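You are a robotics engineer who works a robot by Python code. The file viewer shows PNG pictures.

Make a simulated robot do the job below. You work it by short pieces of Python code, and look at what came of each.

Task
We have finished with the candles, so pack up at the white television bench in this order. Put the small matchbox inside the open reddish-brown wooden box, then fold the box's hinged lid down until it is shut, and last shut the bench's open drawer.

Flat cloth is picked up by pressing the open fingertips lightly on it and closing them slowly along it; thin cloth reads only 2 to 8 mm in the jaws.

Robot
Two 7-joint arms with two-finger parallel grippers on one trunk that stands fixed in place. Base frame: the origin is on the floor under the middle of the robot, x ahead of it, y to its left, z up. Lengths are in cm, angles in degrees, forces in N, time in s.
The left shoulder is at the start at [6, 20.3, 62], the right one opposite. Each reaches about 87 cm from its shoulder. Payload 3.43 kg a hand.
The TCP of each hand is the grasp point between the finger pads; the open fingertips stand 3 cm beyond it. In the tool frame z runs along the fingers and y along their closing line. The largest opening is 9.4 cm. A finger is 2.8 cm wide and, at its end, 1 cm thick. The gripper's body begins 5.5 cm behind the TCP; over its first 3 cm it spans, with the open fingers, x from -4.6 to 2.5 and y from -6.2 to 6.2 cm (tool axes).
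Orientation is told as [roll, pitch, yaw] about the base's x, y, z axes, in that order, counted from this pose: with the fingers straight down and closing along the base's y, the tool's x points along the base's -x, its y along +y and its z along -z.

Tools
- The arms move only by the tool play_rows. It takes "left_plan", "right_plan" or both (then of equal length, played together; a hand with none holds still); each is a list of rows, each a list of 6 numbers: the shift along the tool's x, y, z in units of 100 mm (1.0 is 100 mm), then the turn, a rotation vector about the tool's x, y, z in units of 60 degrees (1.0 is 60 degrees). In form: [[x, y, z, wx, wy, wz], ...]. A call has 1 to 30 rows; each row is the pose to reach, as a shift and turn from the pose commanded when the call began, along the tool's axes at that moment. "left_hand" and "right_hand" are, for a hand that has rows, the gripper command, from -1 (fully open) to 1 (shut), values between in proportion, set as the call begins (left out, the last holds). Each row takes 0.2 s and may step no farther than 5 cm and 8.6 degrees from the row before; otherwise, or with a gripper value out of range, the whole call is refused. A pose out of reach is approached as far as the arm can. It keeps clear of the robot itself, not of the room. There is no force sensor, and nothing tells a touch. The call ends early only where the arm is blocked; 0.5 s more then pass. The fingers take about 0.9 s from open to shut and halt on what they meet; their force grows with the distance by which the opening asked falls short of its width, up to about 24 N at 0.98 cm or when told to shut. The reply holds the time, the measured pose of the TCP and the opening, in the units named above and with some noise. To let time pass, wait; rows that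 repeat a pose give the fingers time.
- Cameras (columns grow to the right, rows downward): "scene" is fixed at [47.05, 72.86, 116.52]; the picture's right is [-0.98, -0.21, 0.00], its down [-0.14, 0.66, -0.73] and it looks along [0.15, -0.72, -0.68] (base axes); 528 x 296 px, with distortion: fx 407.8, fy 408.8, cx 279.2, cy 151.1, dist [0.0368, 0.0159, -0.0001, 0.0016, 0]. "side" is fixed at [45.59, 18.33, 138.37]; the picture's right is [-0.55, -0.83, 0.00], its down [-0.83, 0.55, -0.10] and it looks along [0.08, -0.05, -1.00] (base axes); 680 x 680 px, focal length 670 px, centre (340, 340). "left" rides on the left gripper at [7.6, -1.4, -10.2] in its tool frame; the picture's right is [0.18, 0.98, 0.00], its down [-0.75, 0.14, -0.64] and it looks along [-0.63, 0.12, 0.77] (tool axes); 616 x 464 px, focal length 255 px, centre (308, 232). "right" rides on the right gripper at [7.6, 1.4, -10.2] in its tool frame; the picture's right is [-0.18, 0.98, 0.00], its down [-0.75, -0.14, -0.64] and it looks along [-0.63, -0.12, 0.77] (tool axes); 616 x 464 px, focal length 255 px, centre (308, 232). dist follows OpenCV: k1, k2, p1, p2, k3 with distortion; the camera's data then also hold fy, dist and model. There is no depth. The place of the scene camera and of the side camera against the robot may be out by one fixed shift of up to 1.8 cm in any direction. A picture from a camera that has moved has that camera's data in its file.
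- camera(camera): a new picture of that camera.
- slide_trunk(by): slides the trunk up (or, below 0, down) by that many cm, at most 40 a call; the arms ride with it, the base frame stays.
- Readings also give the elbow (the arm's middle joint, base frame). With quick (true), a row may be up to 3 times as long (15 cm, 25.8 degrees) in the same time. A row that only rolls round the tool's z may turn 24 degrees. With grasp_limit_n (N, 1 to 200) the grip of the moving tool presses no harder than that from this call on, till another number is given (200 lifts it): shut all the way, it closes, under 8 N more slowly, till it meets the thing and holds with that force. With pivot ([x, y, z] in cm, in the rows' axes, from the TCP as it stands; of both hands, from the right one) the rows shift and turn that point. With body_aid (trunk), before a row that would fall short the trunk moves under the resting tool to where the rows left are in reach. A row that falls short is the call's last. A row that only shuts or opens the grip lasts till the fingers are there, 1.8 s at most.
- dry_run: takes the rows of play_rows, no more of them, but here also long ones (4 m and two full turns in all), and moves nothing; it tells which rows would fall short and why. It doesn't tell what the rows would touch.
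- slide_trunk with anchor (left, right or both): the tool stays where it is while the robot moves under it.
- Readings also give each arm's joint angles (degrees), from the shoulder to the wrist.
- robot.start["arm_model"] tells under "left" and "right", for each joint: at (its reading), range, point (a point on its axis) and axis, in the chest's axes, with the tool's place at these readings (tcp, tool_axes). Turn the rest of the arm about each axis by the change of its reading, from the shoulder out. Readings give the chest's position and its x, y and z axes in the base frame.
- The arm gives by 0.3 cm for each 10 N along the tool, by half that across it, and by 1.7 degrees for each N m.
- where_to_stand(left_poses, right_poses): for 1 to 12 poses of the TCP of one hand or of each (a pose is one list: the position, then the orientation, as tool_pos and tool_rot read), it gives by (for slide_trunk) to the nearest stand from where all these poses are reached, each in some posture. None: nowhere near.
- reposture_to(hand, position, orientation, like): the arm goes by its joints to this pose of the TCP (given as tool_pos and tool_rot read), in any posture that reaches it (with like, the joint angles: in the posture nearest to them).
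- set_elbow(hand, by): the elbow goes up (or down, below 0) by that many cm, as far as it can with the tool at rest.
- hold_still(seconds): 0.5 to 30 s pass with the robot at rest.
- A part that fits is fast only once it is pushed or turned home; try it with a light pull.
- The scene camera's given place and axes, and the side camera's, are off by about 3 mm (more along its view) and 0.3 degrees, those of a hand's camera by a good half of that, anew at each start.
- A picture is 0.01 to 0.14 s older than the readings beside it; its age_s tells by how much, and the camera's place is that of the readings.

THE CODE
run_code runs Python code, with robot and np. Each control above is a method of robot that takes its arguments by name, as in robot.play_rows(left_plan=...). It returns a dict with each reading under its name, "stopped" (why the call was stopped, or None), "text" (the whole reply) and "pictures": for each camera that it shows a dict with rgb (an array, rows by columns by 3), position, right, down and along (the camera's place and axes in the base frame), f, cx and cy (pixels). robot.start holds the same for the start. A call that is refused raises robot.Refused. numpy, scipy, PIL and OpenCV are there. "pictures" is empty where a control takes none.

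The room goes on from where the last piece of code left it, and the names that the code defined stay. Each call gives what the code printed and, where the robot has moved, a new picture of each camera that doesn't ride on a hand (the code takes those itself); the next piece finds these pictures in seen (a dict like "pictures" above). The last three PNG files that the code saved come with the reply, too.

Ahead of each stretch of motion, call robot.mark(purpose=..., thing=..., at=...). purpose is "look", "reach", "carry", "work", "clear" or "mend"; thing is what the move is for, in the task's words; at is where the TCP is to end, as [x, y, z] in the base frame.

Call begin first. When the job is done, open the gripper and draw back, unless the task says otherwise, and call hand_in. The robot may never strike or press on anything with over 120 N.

Request:
begin()

```text
The code runs in /workdir/runs/start0.
t: 0.0
left_tool_pos: [36.76, 36.59, 84.78]
left_tool_rot: [-0.1, 0.1, 0.1]
left_opening: 9.42
left_joint angles: [6.6, -4.5, 5.3, 78.9, -20.3, 104.1, -6.6]
left_elbow: [6.98, 31.8, 94.29]
right_tool_pos: [45.05, 0.6, 75.77]
right_tool_rot: [-0.2, 0.0, 0.0]
right_opening: 9.42
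right_joint angles: [-40.8, 26.1, -2.8, 77.8, -14.5, 88.8, 40.1]
right_elbow: [19.84, -19.28, 93.37]
trunk travel left (down, up): [-17.5, 7.5]
chest position: [0.15, 0.11, 61.89]
chest axes: [[1.0, -0.0004, -0.0019], [0.0004, 1.0, -0.001], [0.0019, 0.001, 1.0]]
at 0 s; pictures: scene, side
```

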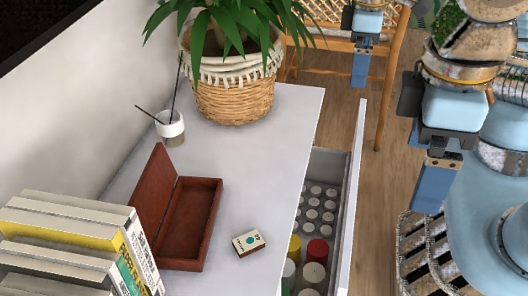

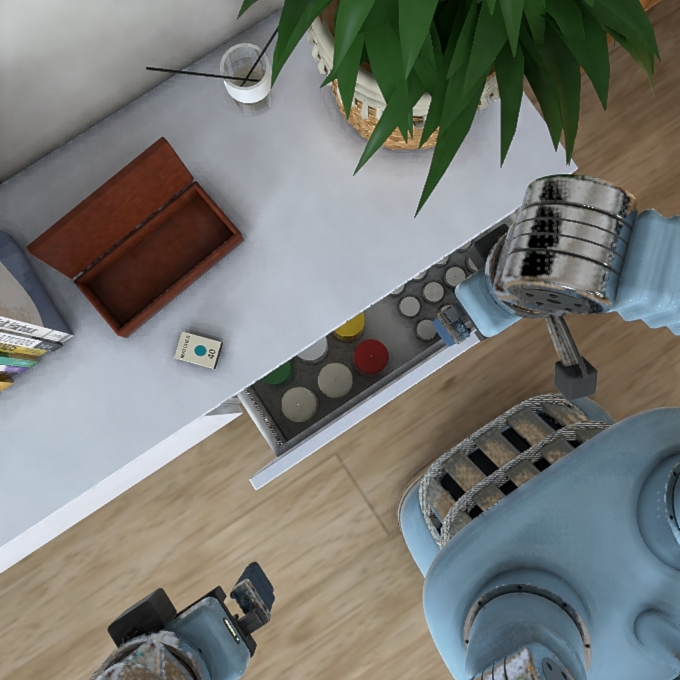

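```python
from PIL import Image
import cv2, json
print(robot.start.keys())
for k,v in robot.start.items():
    if k not in('pictures','text'): print(k,v)
P={}
for c in ['scene','side','left','right']:
    r=robot.camera(camera=c); P[c]=r['pictures'][c]
    print(c,{k:v for k,v in P[c].items() if k!='rgb'})
def save(a,n,s=1):
    im=Image.fromarray(np.asarray(a).astype(np.uint8))
    if s!=1: im=im.resize((int(im.width*s),int(im.height*s)),Image.LANCZOS)
    im.save(n)
save(P['scene']['rgb'],'scene.png',3)
save(P['left']['rgb'],'left.png',2)
save(P['right']['rgb'],'right.png',2)
```

```text
dict_keys(['stopped', 'text', 't', 'left_tool_pos', 'left_tool_rot', 'left_opening', 'left_joint angles', 'left_elbow', 'right_tool_pos', 'right_tool_rot', 'right_opening', 'right_joint angles', 'right_elbow', 'trunk travel left (down, up)', 'chest position', 'chest axes', 'pictures', 'arm_model'])
stopped None
t 0.0
left_tool_pos [36.76, 36.59, 84.78]
left_tool_rot [-0.1, 0.1, 0.1]
left_opening 9.42
left_joint angles [6.6, -4.5, 5.3, 78.9, -20.3, 104.1, -6.6]
left_elbow [6.98, 31.8, 94.29]
right_tool_pos [45.05, 0.6, 75.77]
right_tool_rot [-0.2, 0.0, 0.0]
right_opening 9.42
right_joint angles [-40.8, 26.1, -2.8, 77.8, -14.5, 88.8, 40.1]
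right_elbow [19.84, -19.28, 93.37]
trunk travel left (down, up) [-17.5, 7.5]
chest position [0.15, 0.11, 61.89]
chest axes [[1.0, -0.0004, -0.0019], [0.0004, 1.0, -0.001], [0.0019, 0.001, 1.0]]
arm_model {'left': {'at': [6.59, -4.46, 5.28, 78.92, -20.27, 104.09, -6.6], 'range': [[-129.0, 129.0], [-84.0, 118.0], [-147.0, 147.0], [2.0, 147.0], [-164.0, 164.0], [-115.0, 115.0], [-172.0, 172.0]], 'point': [[5.91, 14.68, -15.07], [5.89, 20.22, 0.14], [5.07, 23.64, 9.81], [6.81, 31.81, 32.64], [15.59, 34.09, 38.45], [36.34, 36.47, 43.76], [36.35, 36.48, 36.76]], 'axis': [[-0.0017, 0.342, 0.9397], [-0.1142, 0.9335, -0.3399], [0.079, -0.3325, -0.9398], [-0.0227, 0.9419, -0.3352], [-0.9629, -0.1108, -0.2462], [-0.1145, 0.9934, 0.0007], [-0.0028, -0.001, 1.0]], 'slides': [False, False, False, False, False, False, False], 'tcp': [36.39, 36.49, 23.26], 'tool_axes': [[-1.0, 0.0004, -0.0028], [0.0004, 1.0, 0.001], [0.0028, 0.001, -1.0]]}, 'right': {'at': [-40.76, 26.13, -2.79, 77.77, -14.45, 88.79, 40.07], 'range': [[-129.0, 129.0], [-84.0, 118.0], [-147.0, 147.0], [2.0, 147.0], [-164.0, 164.0], [-115.0, 115.0], [-172.0, 172.0]], 'point': [[5.91, -14.78, -15.1], [5.89, -20.34, 0.1], [9.3, -20.74, 9.8], [19.87, -19.24, 31.63], [28.27, -13.37, 34.98], [44.76, 0.49, 34.59], [44.78, 0.49, 27.59]], 'axis': [[0.0017, 0.3438, -0.939], [-0.6534, 0.7112, 0.2592], [0.3319, -0.0386, 0.9425], [-0.6196, 0.7445, 0.2487], [0.7655, 0.6432, -0.0183], [-0.6433, 0.7656, -0.0009], [0.0026, 0.0011, -1.0]], 'slides': [False, False, False, False, False, False, False], 'tcp': [44.81, 0.51, 14.09], 'tool_axes': [[-1.0, 0.0006, -0.0026], [0.0006, 1.0, 0.0011], [0.0026, 0.0011, -1.0]]}}
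scene {'position': array([ 47.05,  72.86, 116.52]), 'right': array([-0.9782, -0.2076,  0.    ]), 'down': array([-0.1408,  0.6635, -0.7348]), 'along': array([ 0.1525, -0.7188, -0.6783]), 'f': 407.8, 'cx': 279.2, 'cy': 151.1, 'fy': 408.8, 'dist': array([ 0.0368,  0.0159, -0.0001,  0.0016,  0.    ]), 'model': 'radial', 'age_s': 0.107}
side {'position': array([ 45.59,  18.33, 138.37]), 'right': array([-0.5515, -0.8342,  0.    ]), 'down': array([-0.8303,  0.5489, -0.0967]), 'along': array([ 0.0807, -0.0533, -0.9953]), 'f': 669.5, 'cx': 340.0, 'cy': 340.0, 'age_s': 0.1}
left {'position': array([29.06, 35.23, 95.1 ]), 'right': array([-1.826e-01,  9.832e-01, -2.000e-04]), 'down': array([0.7549, 0.1404, 0.6407]), 'along': array([ 0.6299,  0.1167, -0.7679]), 'f': 255.0, 'cx': 308.0, 'cy': 232.0, 'age_s': 0.024}
right {'position': array([37.33,  2.01, 86.09]), 'right': array([ 0.1848,  0.9828, -0.0012]), 'down': array([ 0.7548, -0.1411,  0.6405]), 'along': array([ 0.6294, -0.1192, -0.7679]), 'f': 255.0, 'cx': 308.0, 'cy': 232.0, 'age_s': 0.043}
at 0 s; pictures: scene.png, left.png, right.png
```

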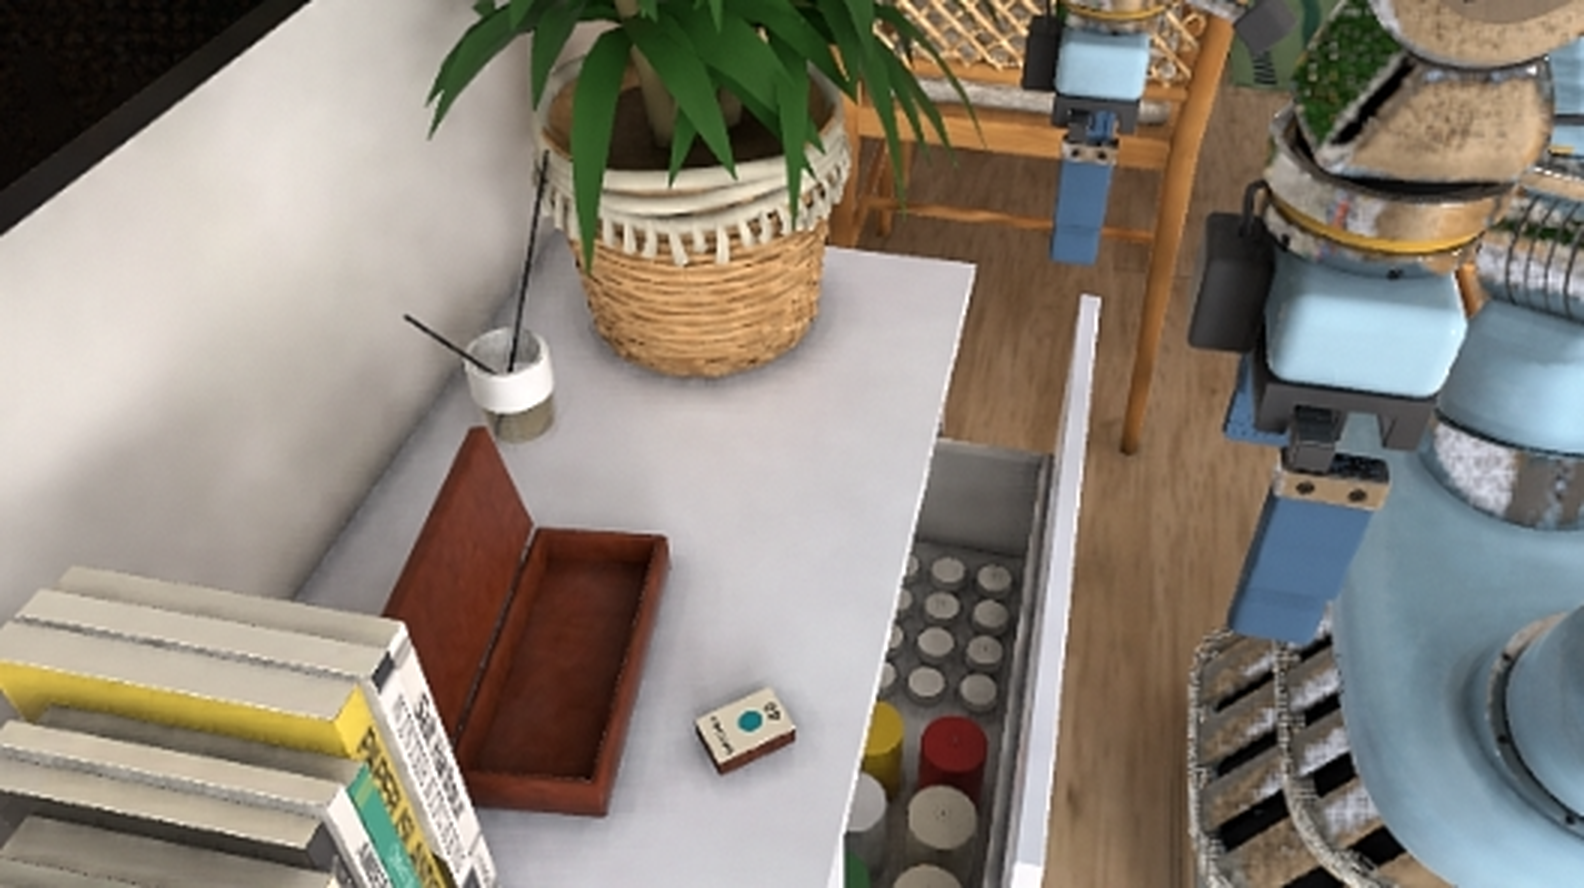

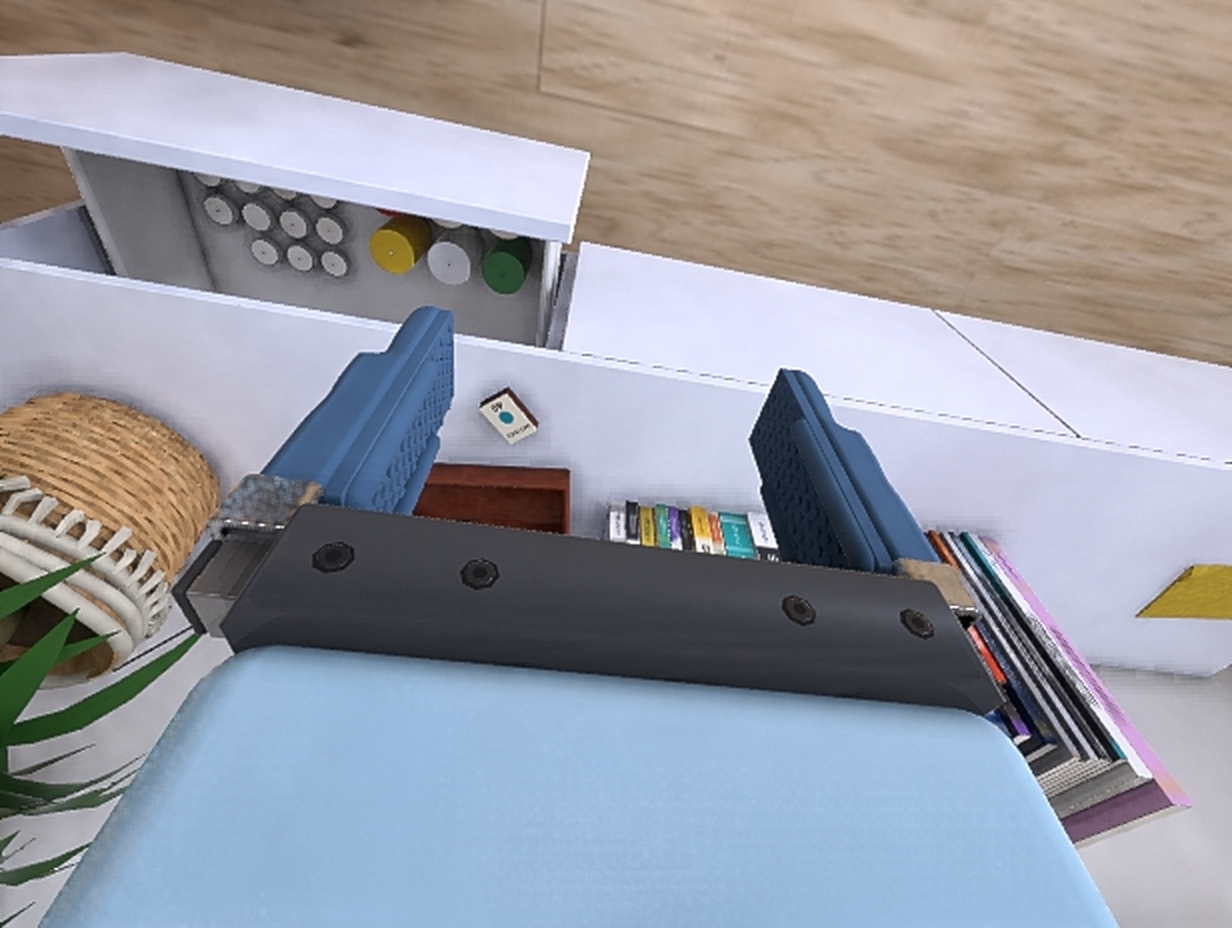

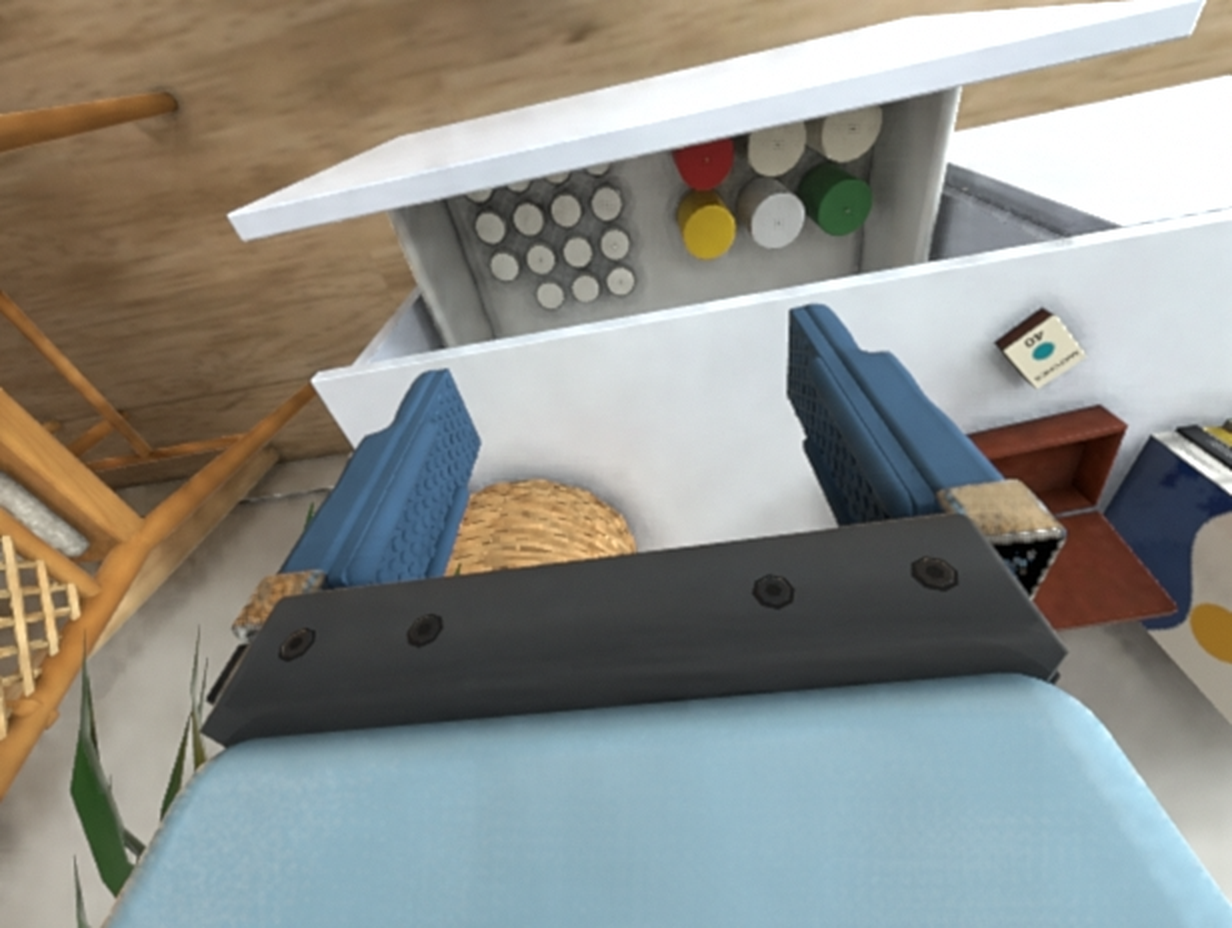

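```python
def crop(p,x0,y0,x1,y1,s,n,grid=10):
    a=np.asarray(p['rgb'] if isinstance(p,dict) else p).astype(np.uint8)[y0:y1,x0:x1]
    im=cv2.resize(a,None,fx=s,fy=s,interpolation=cv2.INTER_CUBIC)
    im=np.ascontiguousarray(im)
    if grid:
        for x in range((x0//grid+1)*grid,x1,grid):
            X=int((x-x0+.5)*s); cv2.line(im,(X,0),(X,8),(255,0,0),1)
            if x%(2*grid)==0: cv2.putText(im,str(x),(X-12,22),0,0.45,(255,0,0),1)
        for y in range((y0//grid+1)*grid,y1,grid):
            Y=int((y-y0+.5)*s); cv2.line(im,(0,Y),(8,Y),(255,0,0),1)
            if y%(2*grid)==0: cv2.putText(im,str(y),(10,Y+4),0,0.45,(255,0,0),1)
    Image.fromarray(im).save(n)
crop(P['side'],0,110,270,390,5,'a.png')
crop(P['scene'],100,120,300,296,7,'b.png')
crop(P['side'],180,150,600,510,3,'c.png')
```

```text
at 0 s; pictures: a.png, b.png, c.png
```

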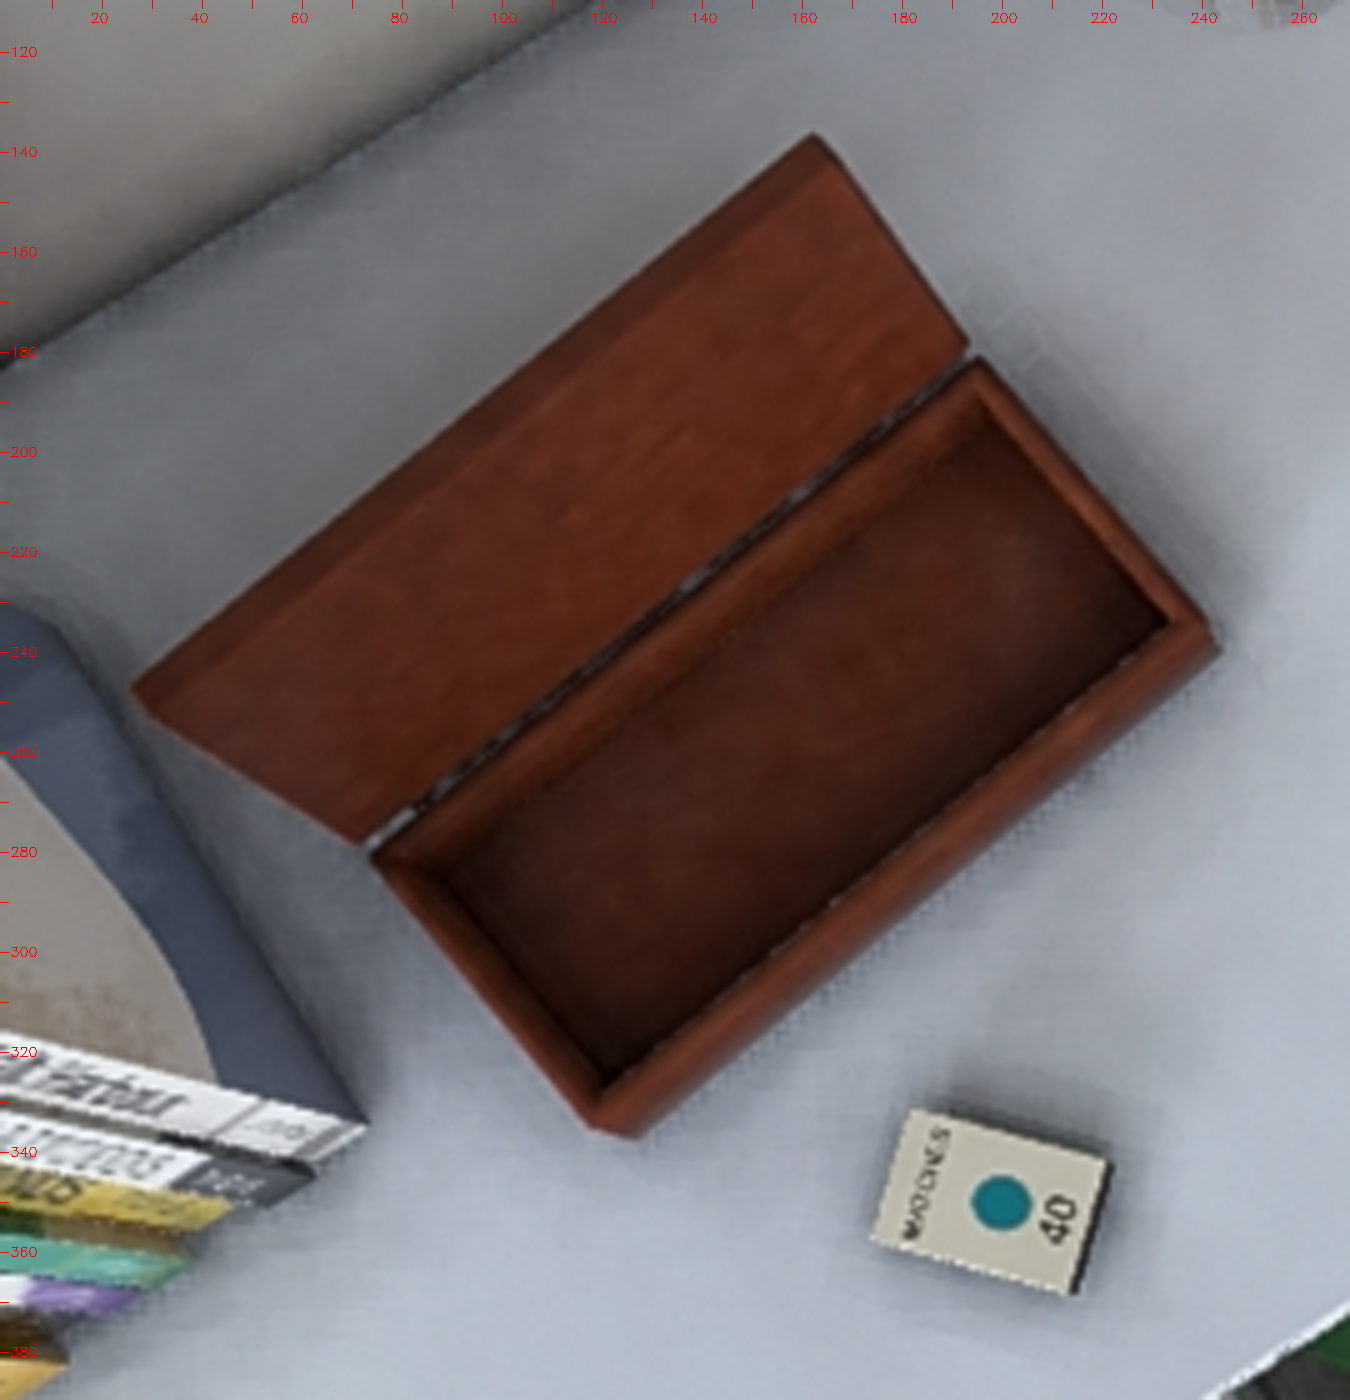

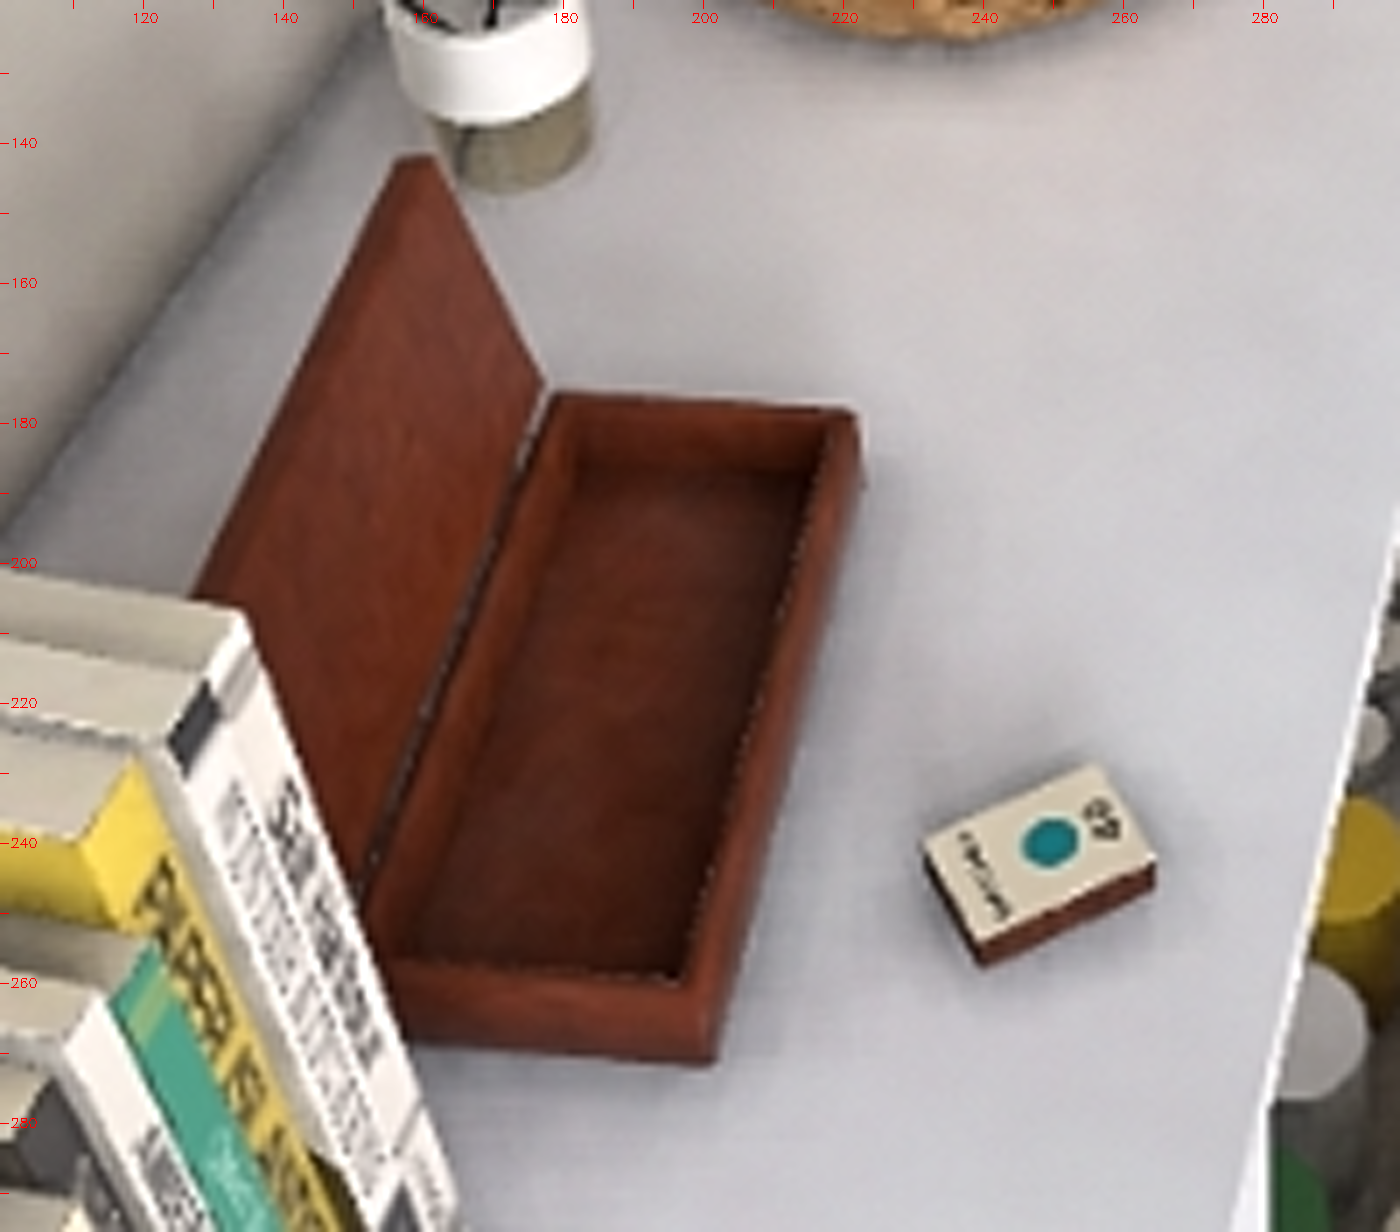

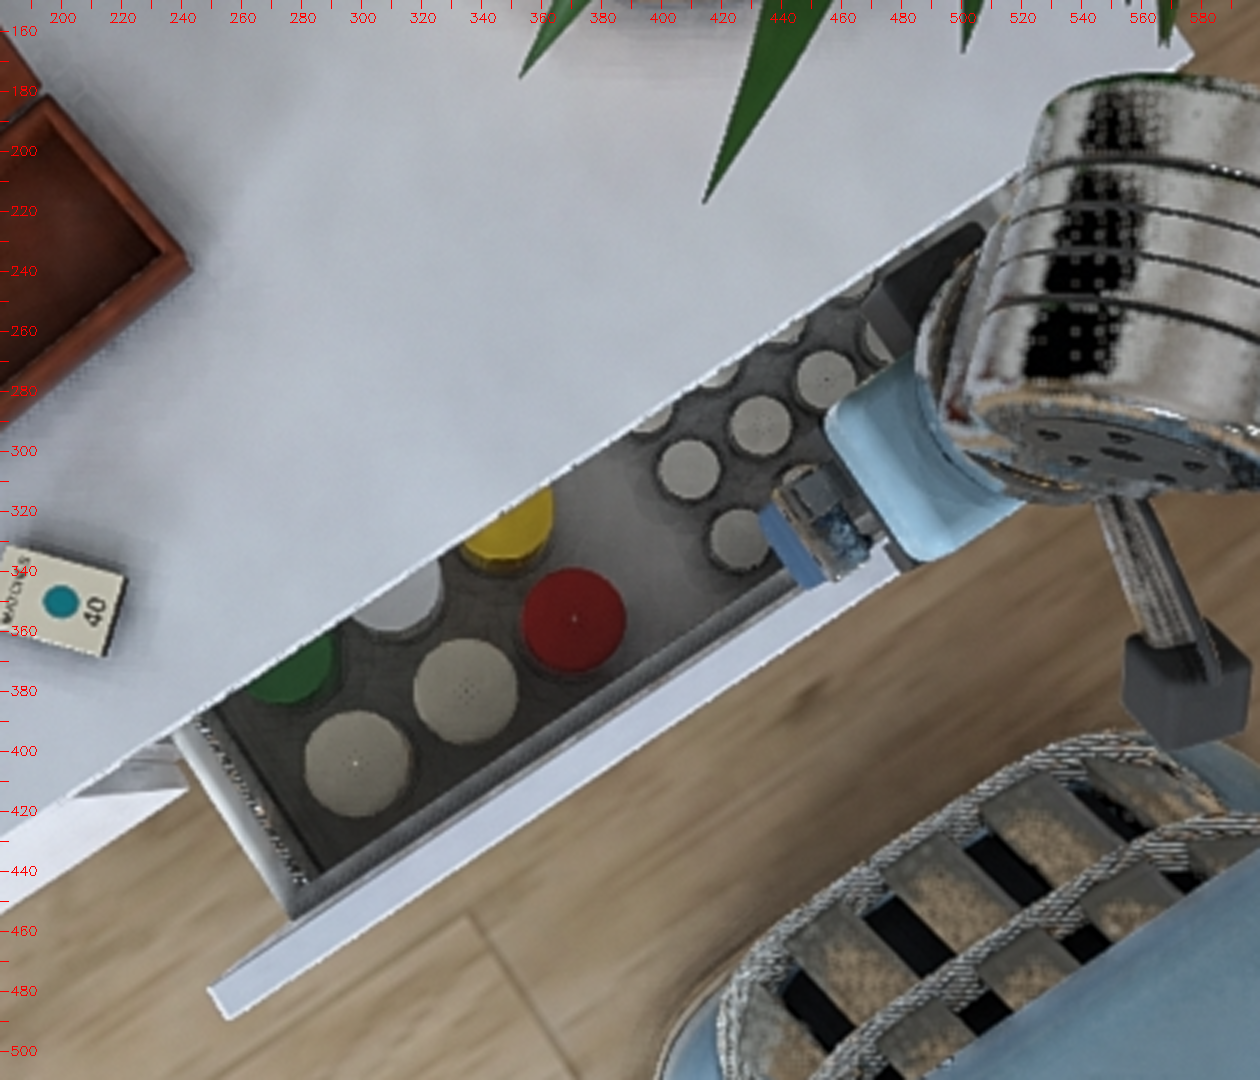

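```python
crop(P['left'],190,60,330,280,6,'a.png')
crop(P['right'],460,0,616,330,4,'b.png')
crop(P['scene'],270,70,400,296,6,'c.png')
```

```text
at 0 s; pictures: a.png, b.png, c.png
```

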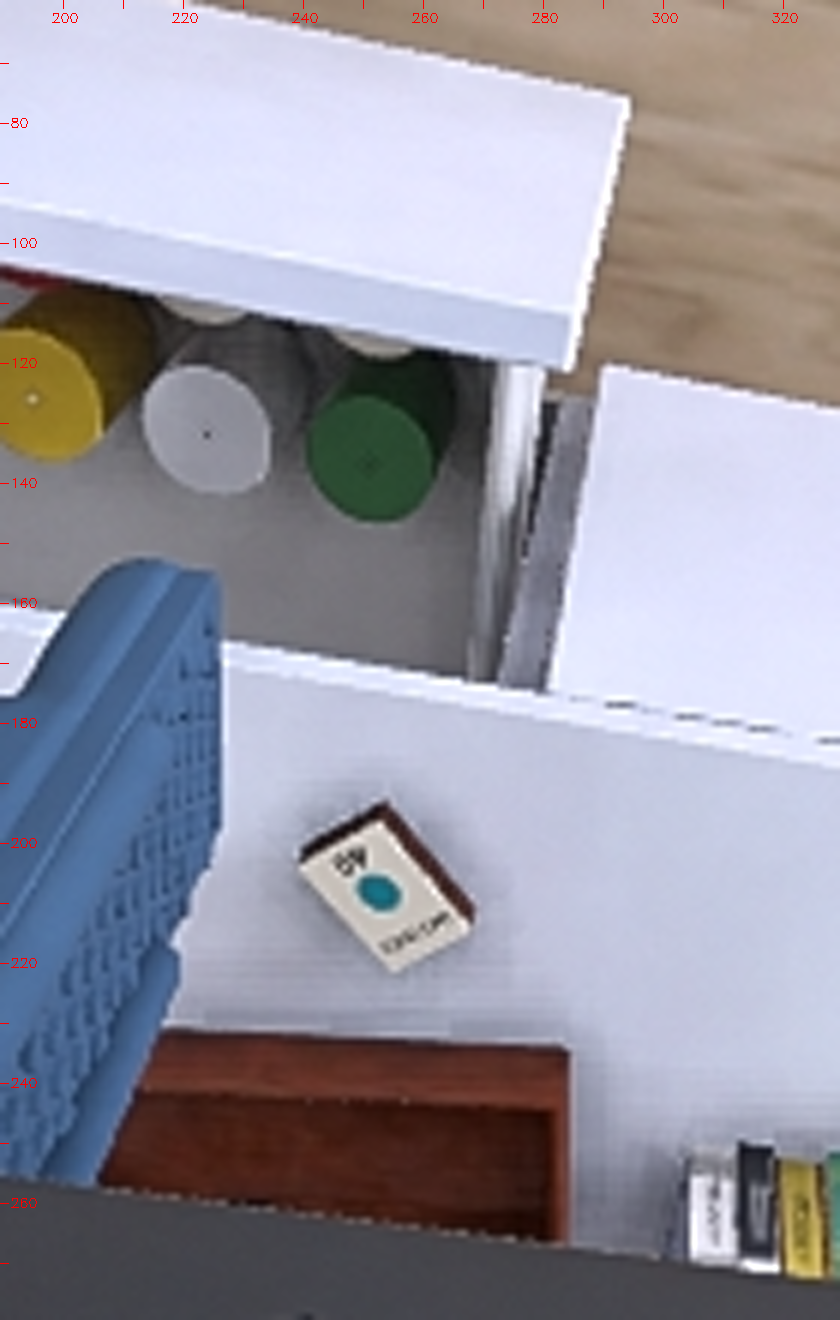

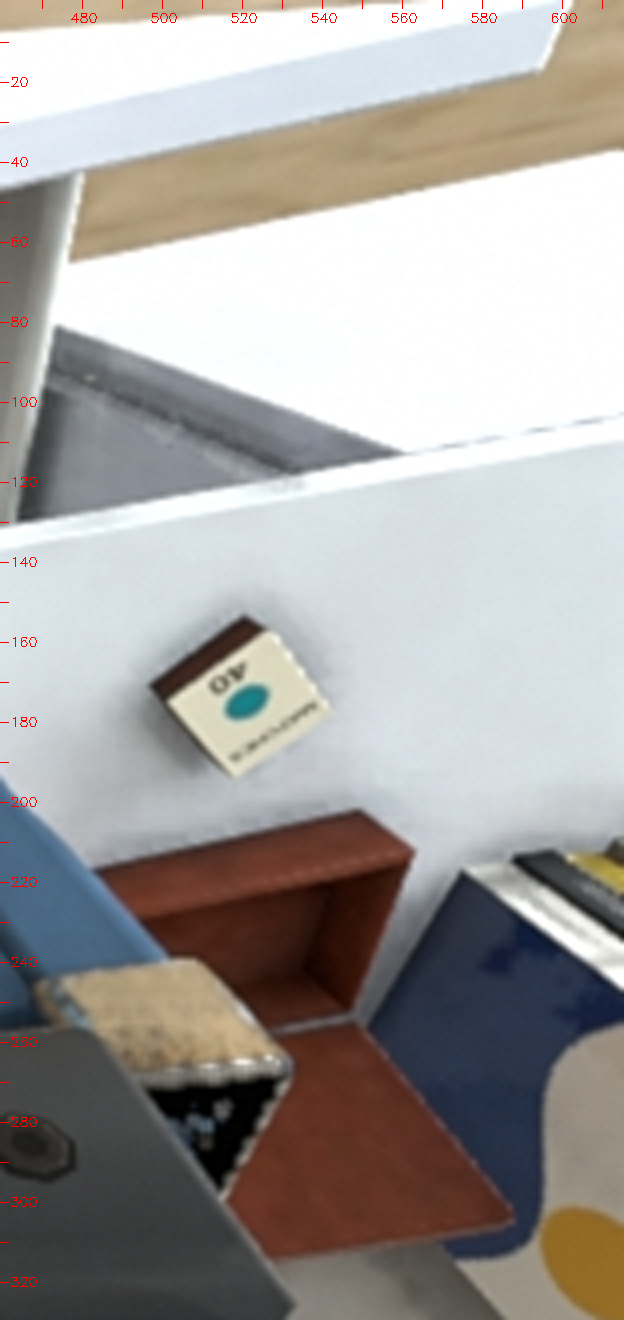

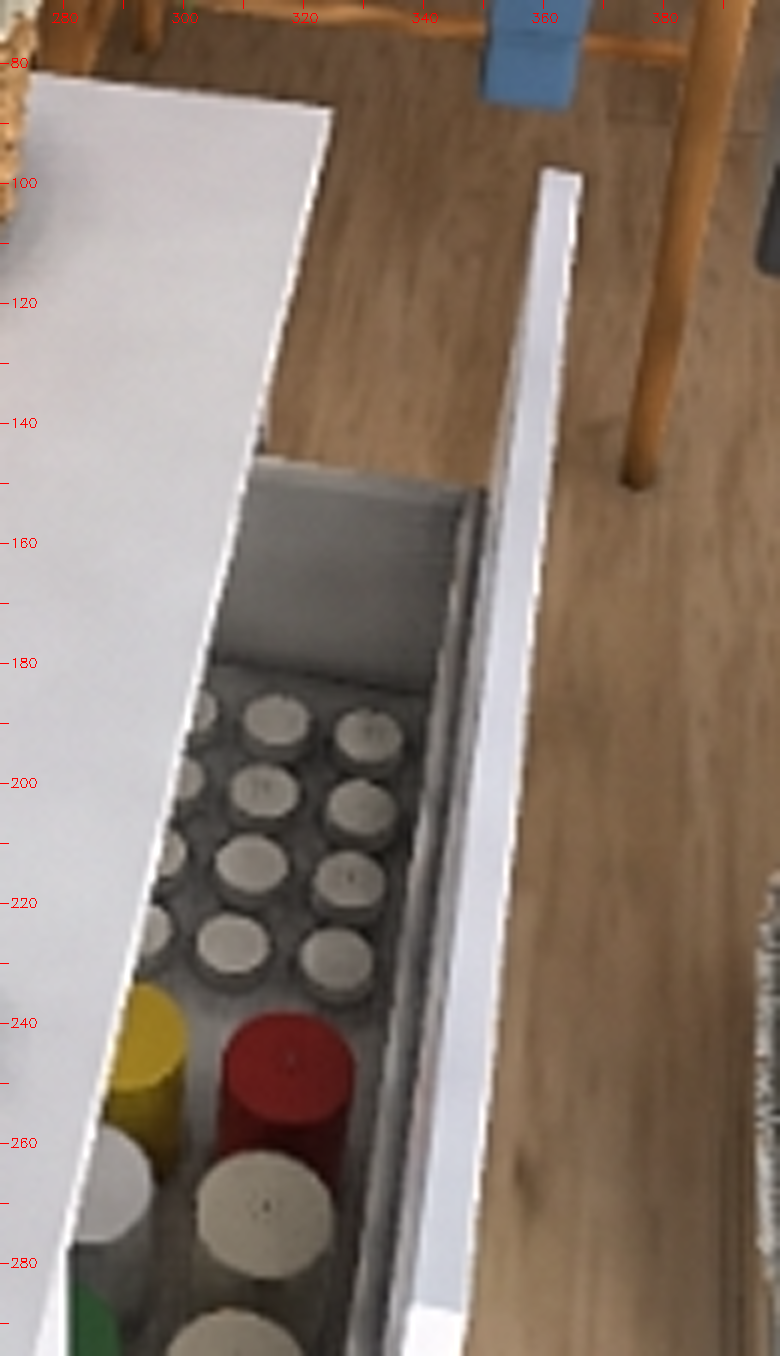

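```python
def ray(p,u,v):
    if 'dist' in p and p.get('dist') is not None:
        K=np.array([[p['f'],0,p['cx']],[0,p.get('fy',p['f']),p['cy']],[0,0,1]])
        x,y=cv2.undistortPoints(np.array([[[u,v]]],float),K,np.array(p['dist'],float))[0,0]
    else: x,y=(u-p['cx'])/p['f'],(v-p['cy'])/p['f']
    d=x*np.array(p['right'])+y*np.array(p['down'])+np.array(p['along'])
    return np.array(p['position'],float),d/np.linalg.norm(d)
def proj(p,X):
    d=np.array(X,float)-p['position']; x,y=d@p['right']/(d@p['along']),d@p['down']/(d@p['along'])
    if 'dist' in p and p.get('dist') is not None:
        k1,k2,p1,p2,k3=p['dist']; r2=x*x+y*y; k=1+k1*r2+k2*r2**2+k3*r2**3
        x,y=x*k+2*p1*x*y+p2*(r2+2*x*x),y*k+p1*(r2+2*y*y)+2*p2*x*y
    return np.array([p['f']*x+p['cx'],p.get('fy',p['f'])*y+p['cy']])
def tri(rs):
    A=np.zeros((3,3));b=np.zeros(3)
    for o,d in rs:
        M=np.eye(3)-np.outer(d,d);A+=M;b+=M@o
    X=np.linalg.solve(A,b)
    return X,[float(np.round(np.linalg.norm(np.cross(X-o,d)),2)) for o,d in rs]
def onz(p,u,v,z):
    o,d=ray(p,u,v); return o+d*(z-o[2])/d[2]
sd=lambda X,Y:('side',(X/5,110+Y/5)); sc=lambda X,Y:('scene',(100+X/7,120+Y/7))
lf=lambda X,Y:('left',(190+X/6,60+Y/6)); rt=lambda X,Y:('right',(460+X/4,Y/4))
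sd2=lambda X,Y:('side',(180+X/3,150+Y/3)); sc2=lambda X,Y:('scene',(270+X/6,70+Y/6))
L2=lambda X,Y:('left',(X/2,Y/2)); R2=lambda X,Y:('right',(X/2,Y/2))
obs={
'mA':[sd(912,1108),sc(922,848),lf(395,972),rt(235,777)],
'mB':[sd(1108,1162),sc(1098,765),lf(302,862),rt(167,700)],
'mC':[sd(1070,1292),sc(1155,860),lf(380,820),rt(270,630)],
'mD':[sd(870,1238),sc(978,938),lf(470,922),rt(330,708)],
'dot':[sd(1001,1203),sc(1051,842),lf(378,892),rt(246,702)],
'mCb':[sd(1079,1294),sc(1155,887),lf(386,802),rt(246,616)],
'bFLt':[sd(592,1128),sc(712,990),lf(570,1102),rt(415,853)],
'bFLb':[sd(632,1138),sc(715,1062),lf(570,1048),rt(362,810)],
'bFRt':[sd(1205,620),sc(855,410)],
'bBRt':[sd(980,357),sc(553,392)],
'bBLt':[sd(370,855),rt(352,1012)],
'lidRo':[sd(815,132),sc(397,157)],
'lidRi':[sd(832,155),sc(432,155)],
'lidLi':[sd(152,715),rt(515,1220)],
'lidRh':[sd(970,345),sc(545,382)],
'lidLh':[sd(360,843),rt(358,1022)],
'dLo':[sd2(228,1020),sc2(464,1310),lf(578,314),rt(562,-2)],
'dLi':[sd2(208,990),sc2(408,1305),lf(572,372),rt(542,70)],
'dRo':[sc2(583,173),R2(228,215)],
'dRi':[sc2(542,168),R2(243,240)],
'benchR':[sd2(1194,55),sc2(332,108),R2(312,380)],
'green':[L2(503,271),R2(847,210)],
'white':[lf(207,434),R2(775,219)],
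'red':[sd2(574,619),sc2(291,1060),R2(705,160)],
}
for k,o in obs.items():
    X,e=tri([ray(P[c],*uv) for c,uv in o]); s=f'{k} all {X.round(1)} {e}'
    h=[ray(P[c],*uv) for c,uv in o if c in('left','right')]
    f=[ray(P[c],*uv) for c,uv in o if c not in('left','right')]
    if len(h)==2: s+=f' hands {tri(h)[0].round(1)} {tri(h)[1][0]}'
    if len(f)==2: s+=f' fixed {tri(f)[0].round(1)} {tri(f)[1][0]}'
    print(s)
```

```text
mA all [64.8 30.4 51.3] [0.23, 0.55, 0.4, 0.56] hands [63.9 30.3 51.8] 0.03 fixed [65.1 30.3 51.3] 0.19
mB all [60.7 26.9 51.2] [0.24, 0.64, 0.46, 0.53] hands [60.  26.9 51.6] 0.07 fixed [61.1 26.7 51.5] 0.2
mC all [58.4 29.5 51.3] [0.24, 0.64, 0.44, 0.58] hands [57.6 29.5 51.8] 0.05 fixed [58.8 29.4 51.4] 0.22
mD all [62.3 33.  51.2] [0.33, 0.75, 0.62, 0.66] hands [61.3 32.8 51.8] 0.08 fixed [62.8 32.9 51.8] 0.18
dot all [61.3 29.7 51.4] [0.23, 0.63, 0.45, 0.58] hands [60.5 29.6 51.9] 0.02 fixed [61.7 29.6 51.7] 0.19
mCb all [58.4 29.5 50.1] [0.23, 0.64, 0.4, 0.58] hands [57.7 29.5 50.6] 0.02 fixed [58.8 29.4 50.1] 0.23
bFLt all [68.3 37.1 53.2] [0.31, 0.54, 0.46, 0.41] hands [67.7 37.2 53.3] 0.09 fixed [68.5 37.  53.8] 0.05
bFLb all [68.4 37.1 50.1] [0.26, 0.61, 0.5, 0.56] hands [67.4 37.  50.6] 0.09 fixed [68.7 37.  50.4] 0.17
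bFRt all [71.2 16.9 53.4] [0.13, 0.13] fixed [71.2 16.9 53.4] 0.13
bBRt all [80.4 18.  53.3] [0.18, 0.18] fixed [80.4 18.  53.3] 0.18
bBLt all [77.6 38.4 53.1] [0.36, 0.36]
lidRo all [83.3 18.4 62.6] [0.17, 0.17] fixed [83.3 18.4 62.6] 0.17
lidRi all [82.4 18.3 62.9] [0.04, 0.04] fixed [82.4 18.3 62.9] 0.04
lidLi all [79.5 38.7 62.7] [0.33, 0.33]
lidRh all [80.6 18.1 53.7] [0.15, 0.15] fixed [80.6 18.1 53.7] 0.15
lidLh all [77.8 38.4 53.5] [0.41, 0.41]
dLo all [42.2 33.7 48.2] [0.21, 0.7, 0.33, 0.57] hands [41.7 33.8 48.3] 0.1 fixed [42.6 33.7 48.5] 0.24
dLi all [43.8 33.9 48.2] [0.18, 0.73, 0.32, 0.62] hands [43.2 33.8 48.6] 0.1 fixed [44.2 33.8 48.3] 0.27
dRo all [ 42.  -26.4  47.9] [0.42, 0.42]
dRi all [ 43.8 -26.8  47.6] [0.53, 0.53]
benchR all [ 54.4 -26.7  49.5] [0.21, 0.36, 0.44] fixed [ 54.5 -26.2  50.2] 0.04
green all [56.2 24.4 24.4] [0.23, 0.23] hands [56.2 24.4 24.4] 0.23
white all [56.5 16.9 23.5] [0.29, 0.29] hands [56.5 16.9 23.5] 0.29
red all [49.4  9.3 23.8] [0.15, 0.46, 0.62] fixed [49.7  9.3 24. ] 0.15
at 0 s; pictures: none, as the robot has not moved
```

```python
from scipy.optimize import least_squares
from scipy.spatial.transform import Rotation as Rot
def adj(p,dt,dr):
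    q=dict(p); R=Rot.from_rotvec(np.radians(dr)).as_matrix()
    q['position']=np.array(p['position'])+dt
    for k in('right','down','along'): q[k]=R@np.array(p[k])
    return q
cams=['scene','side','left','right']
keys=[k for k in obs]
X0=np.array([tri([ray(P[c],*uv) for c,uv in obs[k]])[0] for k in keys])
def unpack(x):
    sh=x[:3];C={}
    for i,c in enumerate(cams):
        C[c]=adj(P[c],x[3+6*i:6+6*i]+(sh if i<2 else 0),x[6+6*i:9+6*i])
    return C,x[27:].reshape(-1,3)
def res(x):
    C,X=unpack(x);r=list(x[:3]/1.0)
    for i in range(4):
        s=0.3 if i<2 else 0.17
        r+=list(x[3+6*i:9+6*i]/s)
    for k,Xk in zip(keys,X):
        for c,uv in obs[k]: r+=list((proj(C[c],Xk)-uv)/0.6)
    return np.array(r)
s=least_squares(res,np.r_[np.zeros(27),X0.ravel()],loss='soft_l1')
C,X=unpack(s.x);print(s.x[:27].round(2))
W=dict(zip(keys,X))
for k in keys: print(k,W[k].round(2),[np.linalg.norm(proj(C[c],W[k])-uv).round(1) for c,uv in obs[k]])
am=robot.start['arm_model']
```

```text
[-0.96  0.17 -0.23 -0.18 -0.07  0.08 -0.05  0.02  0.07  0.1   0.08 -0.1
 -0.09 -0.09 -0.13 -0.08  0.01  0.15  0.01 -0.02  0.02  0.11 -0.02 -0.14
 -0.04  0.04 -0.11]
mA [64.17 30.34 51.46] [np.float64(0.6), np.float64(0.8), np.float64(0.3), np.float64(0.3)]
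mB [60.16 26.83 51.41] [np.float64(0.3), np.float64(0.1), np.float64(0.5), np.float64(0.3)]
mC [57.85 29.49 51.52] [np.float64(0.7), np.float64(0.5), np.float64(0.2), np.float64(0.4)]
mD [61.81 32.93 51.42] [np.float64(0.7), np.float64(0.5), np.float64(1.3), np.float64(0.8)]
dot [60.74 29.64 51.56] [np.float64(0.2), np.float64(0.1), np.float64(0.4), np.float64(0.1)]
mCb [57.88 29.49 50.25] [np.float64(0.7), np.float64(0.5), np.float64(0.1), np.float64(0.3)]
bFLt [67.77 36.99 53.31] [np.float64(0.7), np.float64(1.5), np.float64(1.1), np.float64(0.6)]
bFLb [67.81 37.04 50.23] [np.float64(0.3), np.float64(0.2), np.float64(0.3), np.float64(0.3)]
bFRt [70.28 16.93 53.25] [np.float64(0.1), np.float64(0.1)]
bBRt [79.5  18.03 53.11] [np.float64(0.2), np.float64(0.3)]
bBLt [76.99 38.14 53.2 ] [np.float64(0.0), np.float64(0.0)]
lidRo [82.38 18.41 62.47] [np.float64(0.2), np.float64(0.4)]
lidRi [81.5  18.37 62.75] [np.float64(0.3), np.float64(0.6)]
lidLi [78.94 38.39 62.71] [np.float64(0.3), np.float64(0.3)]
lidRh [79.71 18.08 53.57] [np.float64(0.1), np.float64(0.1)]
lidLh [77.18 38.09 53.7 ] [np.float64(0.2), np.float64(0.3)]
dLo [41.77 33.76 48.12] [np.float64(0.9), np.float64(0.9), np.float64(0.6), np.float64(0.5)]
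dLi [43.34 33.86 48.26] [np.float64(0.3), np.float64(0.4), np.float64(0.5), np.float64(0.3)]
dRo [ 41.51 -25.71  48.51] [np.float64(0.5), np.float64(0.2)]
dRi [ 43.22 -25.99  48.24] [np.float64(0.3), np.float64(0.1)]
benchR [ 53.57 -26.03  50.19] [np.float64(0.3), np.float64(0.3), np.float64(0.2)]
green [56.49 24.41 24.03] [np.float64(1.3), np.float64(0.6)]
white [56.53 16.84 23.05] [np.float64(1.7), np.float64(0.7)]
red [48.83  9.32 23.89] [np.float64(0.3), np.float64(0.3), np.float64(0.2)]
at 0 s; pictures: none, as the robot has not moved
```

```python
zb=50.2
bk=onz(C['side'],73.5,335,zb); print('book front corner',bk, onz(C['right'],575,217,zb), onz(C['left'],304,250,zb))
print('book back corner',onz(C['side'],11,234,zb))
o,d=ray(C['scene'],133.5,207); t=(bk[1]-o[1])/d[1]; print('book top',o+t*d)
print('wall',onz(C['side'],0,184,zb),onz(C['side'],120,110,zb),onz(C['scene'],100,196,zb))
print('diffuser',onz(C['scene'],173,143,zb),onz(C['side'],252,102,zb))
print('stick',tri([ray(C['side'],146,69),ray(C['scene'],135,105.5)]))
for uv in[(0,78),(103,0)]:
    o,d=ray(C['scene'],*uv)
    print('tv',[(o+d*(x-o[0])/d[0]).round(1) for x in(86,89,92,95)])
print('bench edge',[onz(C['side'],*uv,zb).round(2) for uv in[(180+0/3,150+838/3),(180+200/3,150+706/3),(180+600/3,150+440/3),(180+1000/3,150+177/3)]])
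def Rm(rpy):
    return Rot.from_euler('xyz',rpy,degrees=True).as_matrix()@np.diag([-1.,1,-1])
def rpy(R): return Rot.from_matrix(R@np.diag([-1.,1,-1])).as_euler('xyz',degrees=True)
def ori(yaw,tilt,roll=0):
    return Rot.from_euler('z',yaw,degrees=True).as_matrix()@Rot.from_euler('y',-tilt,degrees=True).as_matrix()@np.diag([-1.,1,-1])@Rot.from_euler('z',roll,degrees=True).as_matrix()
print(ori(0,30).round(2),rpy(ori(41,22)))
def pose(tip,R): return list(np.round(np.array(tip)-3*R[:,2],2))+list(rpy(R).round(2))
for tl in(10,15,20,25,30):
    r=robot.where_to_stand(left_poses=[pose([73.6,27.5,51.5],ori(7,tl)),pose([73.6,27.5,58],ori(7,tl))]); print(tl,r['text'])
for tl in(30,35,40,45,50):
    r=robot.where_to_stand(left_poses=[pose([81.3,28.4,60],ori(7,tl,90)),pose([81.3,28.4,65],ori(7,tl,90))]); print(tl,r['text'])
```

```text
book front corner [71.99807954 42.64810404 50.2       ] [71.93806827 42.51781371 50.2       ] [71.78280447 42.20225896 50.2       ]
book back corner [88.25734701 42.53672243 50.2       ]
book top [72.24646186 42.64810404 73.84288408]
wall [95.00199501 40.23922253 50.2       ] [94.88386197 21.28227867 50.2       ] [95.2032916  24.47068166 50.2       ]
diffuser [86.83265942  5.33606654 50.2       ] [85.87105392  5.6574922  50.2       ]
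stick (array([86.54029725, 15.95672437, 69.08392755]), [0.07, 0.07])
tv [array([86. , 39.6, 90. ]), array([89. , 37.1, 88. ]), array([92. , 34.6, 86.1]), array([95. , 32.1, 84.1])]
tv [array([86. , 16.8, 90. ]), array([89. , 12.6, 88. ]), array([92. ,  8.4, 86.1]), array([95. ,  4.2, 84.1])]
bench edge [array([53.78, 37.53, 50.2 ]), array([53.78, 27.21, 50.2 ]), array([53.86,  6.11, 50.2 ]), array([ 53.83, -15.48,  50.2 ])]
[[-0.87  0.    0.5 ]
 [ 0.    1.    0.  ]
 [-0.5   0.   -0.87]] [-3.18055468e-15 -2.20000000e+01  4.10000000e+01]
10 by: None
15 by: None
20 by: 0.0
25 by: 0.0
30 by: 0.0
30 by: None
35 by: None
40 by: None
45 by: 0.0
50 by: 0.0
at 0 s; pictures: scene, side
```

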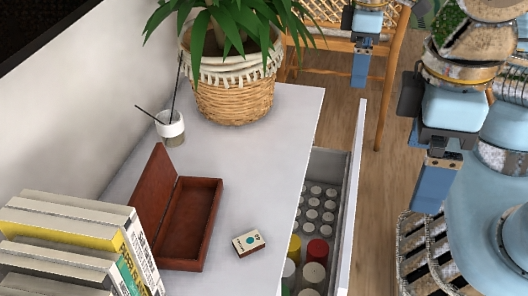

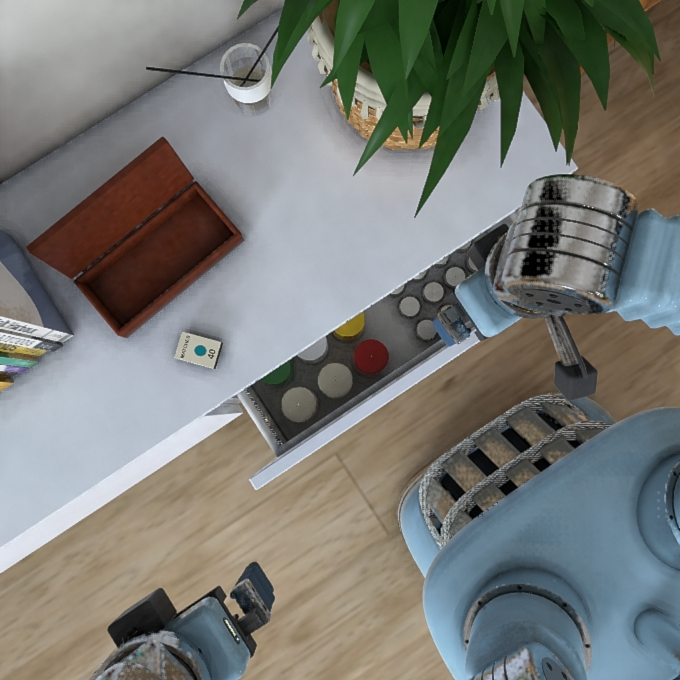

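```python
from scipy.spatial.transform import Slerp
from scipy.interpolate import CubicSpline
last=robot.start
cmd={h:(np.array(last[h+'_tool_pos'],float),Rm(last[h+'_tool_rot'])) for h in('left','right')}
def torows(h,poses):
    p0,R0=cmd[h]
    return [list(map(float,np.r_[R0.T@(np.array(p)-p0)/10,np.degrees(Rot.from_matrix(R0.T@R).as_rotvec())/60])) for p,R in poses]
def steps(h,poses):
    q=[cmd[h]]+list(poses)
    return (round(max(np.linalg.norm(np.array(a[0])-b[0]) for a,b in zip(q,q[1:])),2),round(max(np.degrees(Rot.from_matrix(a[1].T@b[1]).magnitude()) for a,b in zip(q,q[1:])),2))
def ease(n):
    t=np.arange(1,n+1)/n; return 0.35*t+0.65*(3*t**2-2*t**3)
def bez(pts,s):
    pts=[np.array(p,float) for p in pts]
    while len(pts)>1: pts=[a*(1-s)+b*s for a,b in zip(pts,pts[1:])]
    return pts[0]
def path(start,ctrl,R1,n,rend=1.0,rbeg=0.0):
    p0,R0=start; sl=Slerp([0,1],Rot.from_matrix([R0,R1]))
    return [(bez([p0]+list(ctrl),s),sl(float(np.clip((s-rbeg)/(rend-rbeg),0,1))).as_matrix()) for s in ease(n)]
def show(r):
    print('t',r['t'],'stopped',r['stopped'])
    for h in('left','right'): print(h,r[h+'_tool_pos'],r[h+'_tool_rot'],r[h+'_opening'],r[h+'_joint angles'],'| cmd',cmd[h][0].round(2),rpy(cmd[h][1]).round(1))
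    print('chest',r['chest position'])
def play(left=None,right=None,**kw):
    global last
    if left is not None: kw['left_plan']=torows('left',left)
    if right is not None: kw['right_plan']=torows('right',right)
    r=robot.play_rows(**kw); last=r
    for h,ps in(('left',left),('right',right)):
        if ps is not None:
            cmd[h]=(np.array(ps[-1][0],float),ps[-1][1]) if not r['stopped'] else (np.array(r[h+'_tool_pos'],float),Rm(r[h+'_tool_rot']))
    show(r); return r
def dry(left=None,right=None):
    kw={}
    if left is not None: kw['left_plan']=torows('left',left)
    if right is not None: kw['right_plan']=torows('right',right)
    print(robot.dry_run(**kw)['text'])
def gap(w): return float(1-2*w/9.42)
mc=(W['mA']+W['mB']+W['mC']+W['mD'])/4
ax=(W['mA']-W['mB']+W['mD']-W['mC'])/2; myaw=np.degrees(np.arctan2(ax[1],ax[0])); print(mc,myaw,np.linalg.norm(ax))
TILT=23
Rg=ori(myaw,TILT)
tipg=np.array([mc[0],mc[1],zb+0.75]); tcpg=tipg-3*Rg[:,2]
pre=tcpg-Rg[:,2]*2+np.array([0,0,3.5])
ps=path(cmd['left'],[[50,29,74],pre],Rg,12)
print(pre,steps('left',ps))
Rp=ori(7.1,TILT)
dry(left=ps+[(tcpg,Rg),(tcpg+[0,0,6],Rg),(np.array([73.6,27.5,57])-3*Rp[:,2],Rp),(np.array([73.6,27.5,51.5])-3*Rp[:,2],Rp)])
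```

```text
[60.99635687 29.89641223 51.45325891] 41.079355343604476 5.2872566313298694
[59.52369085 28.61265792 59.05252427] (np.float64(3.88), np.float64(5.13))
every row is in reach
at 0 s; pictures: scene, side
```

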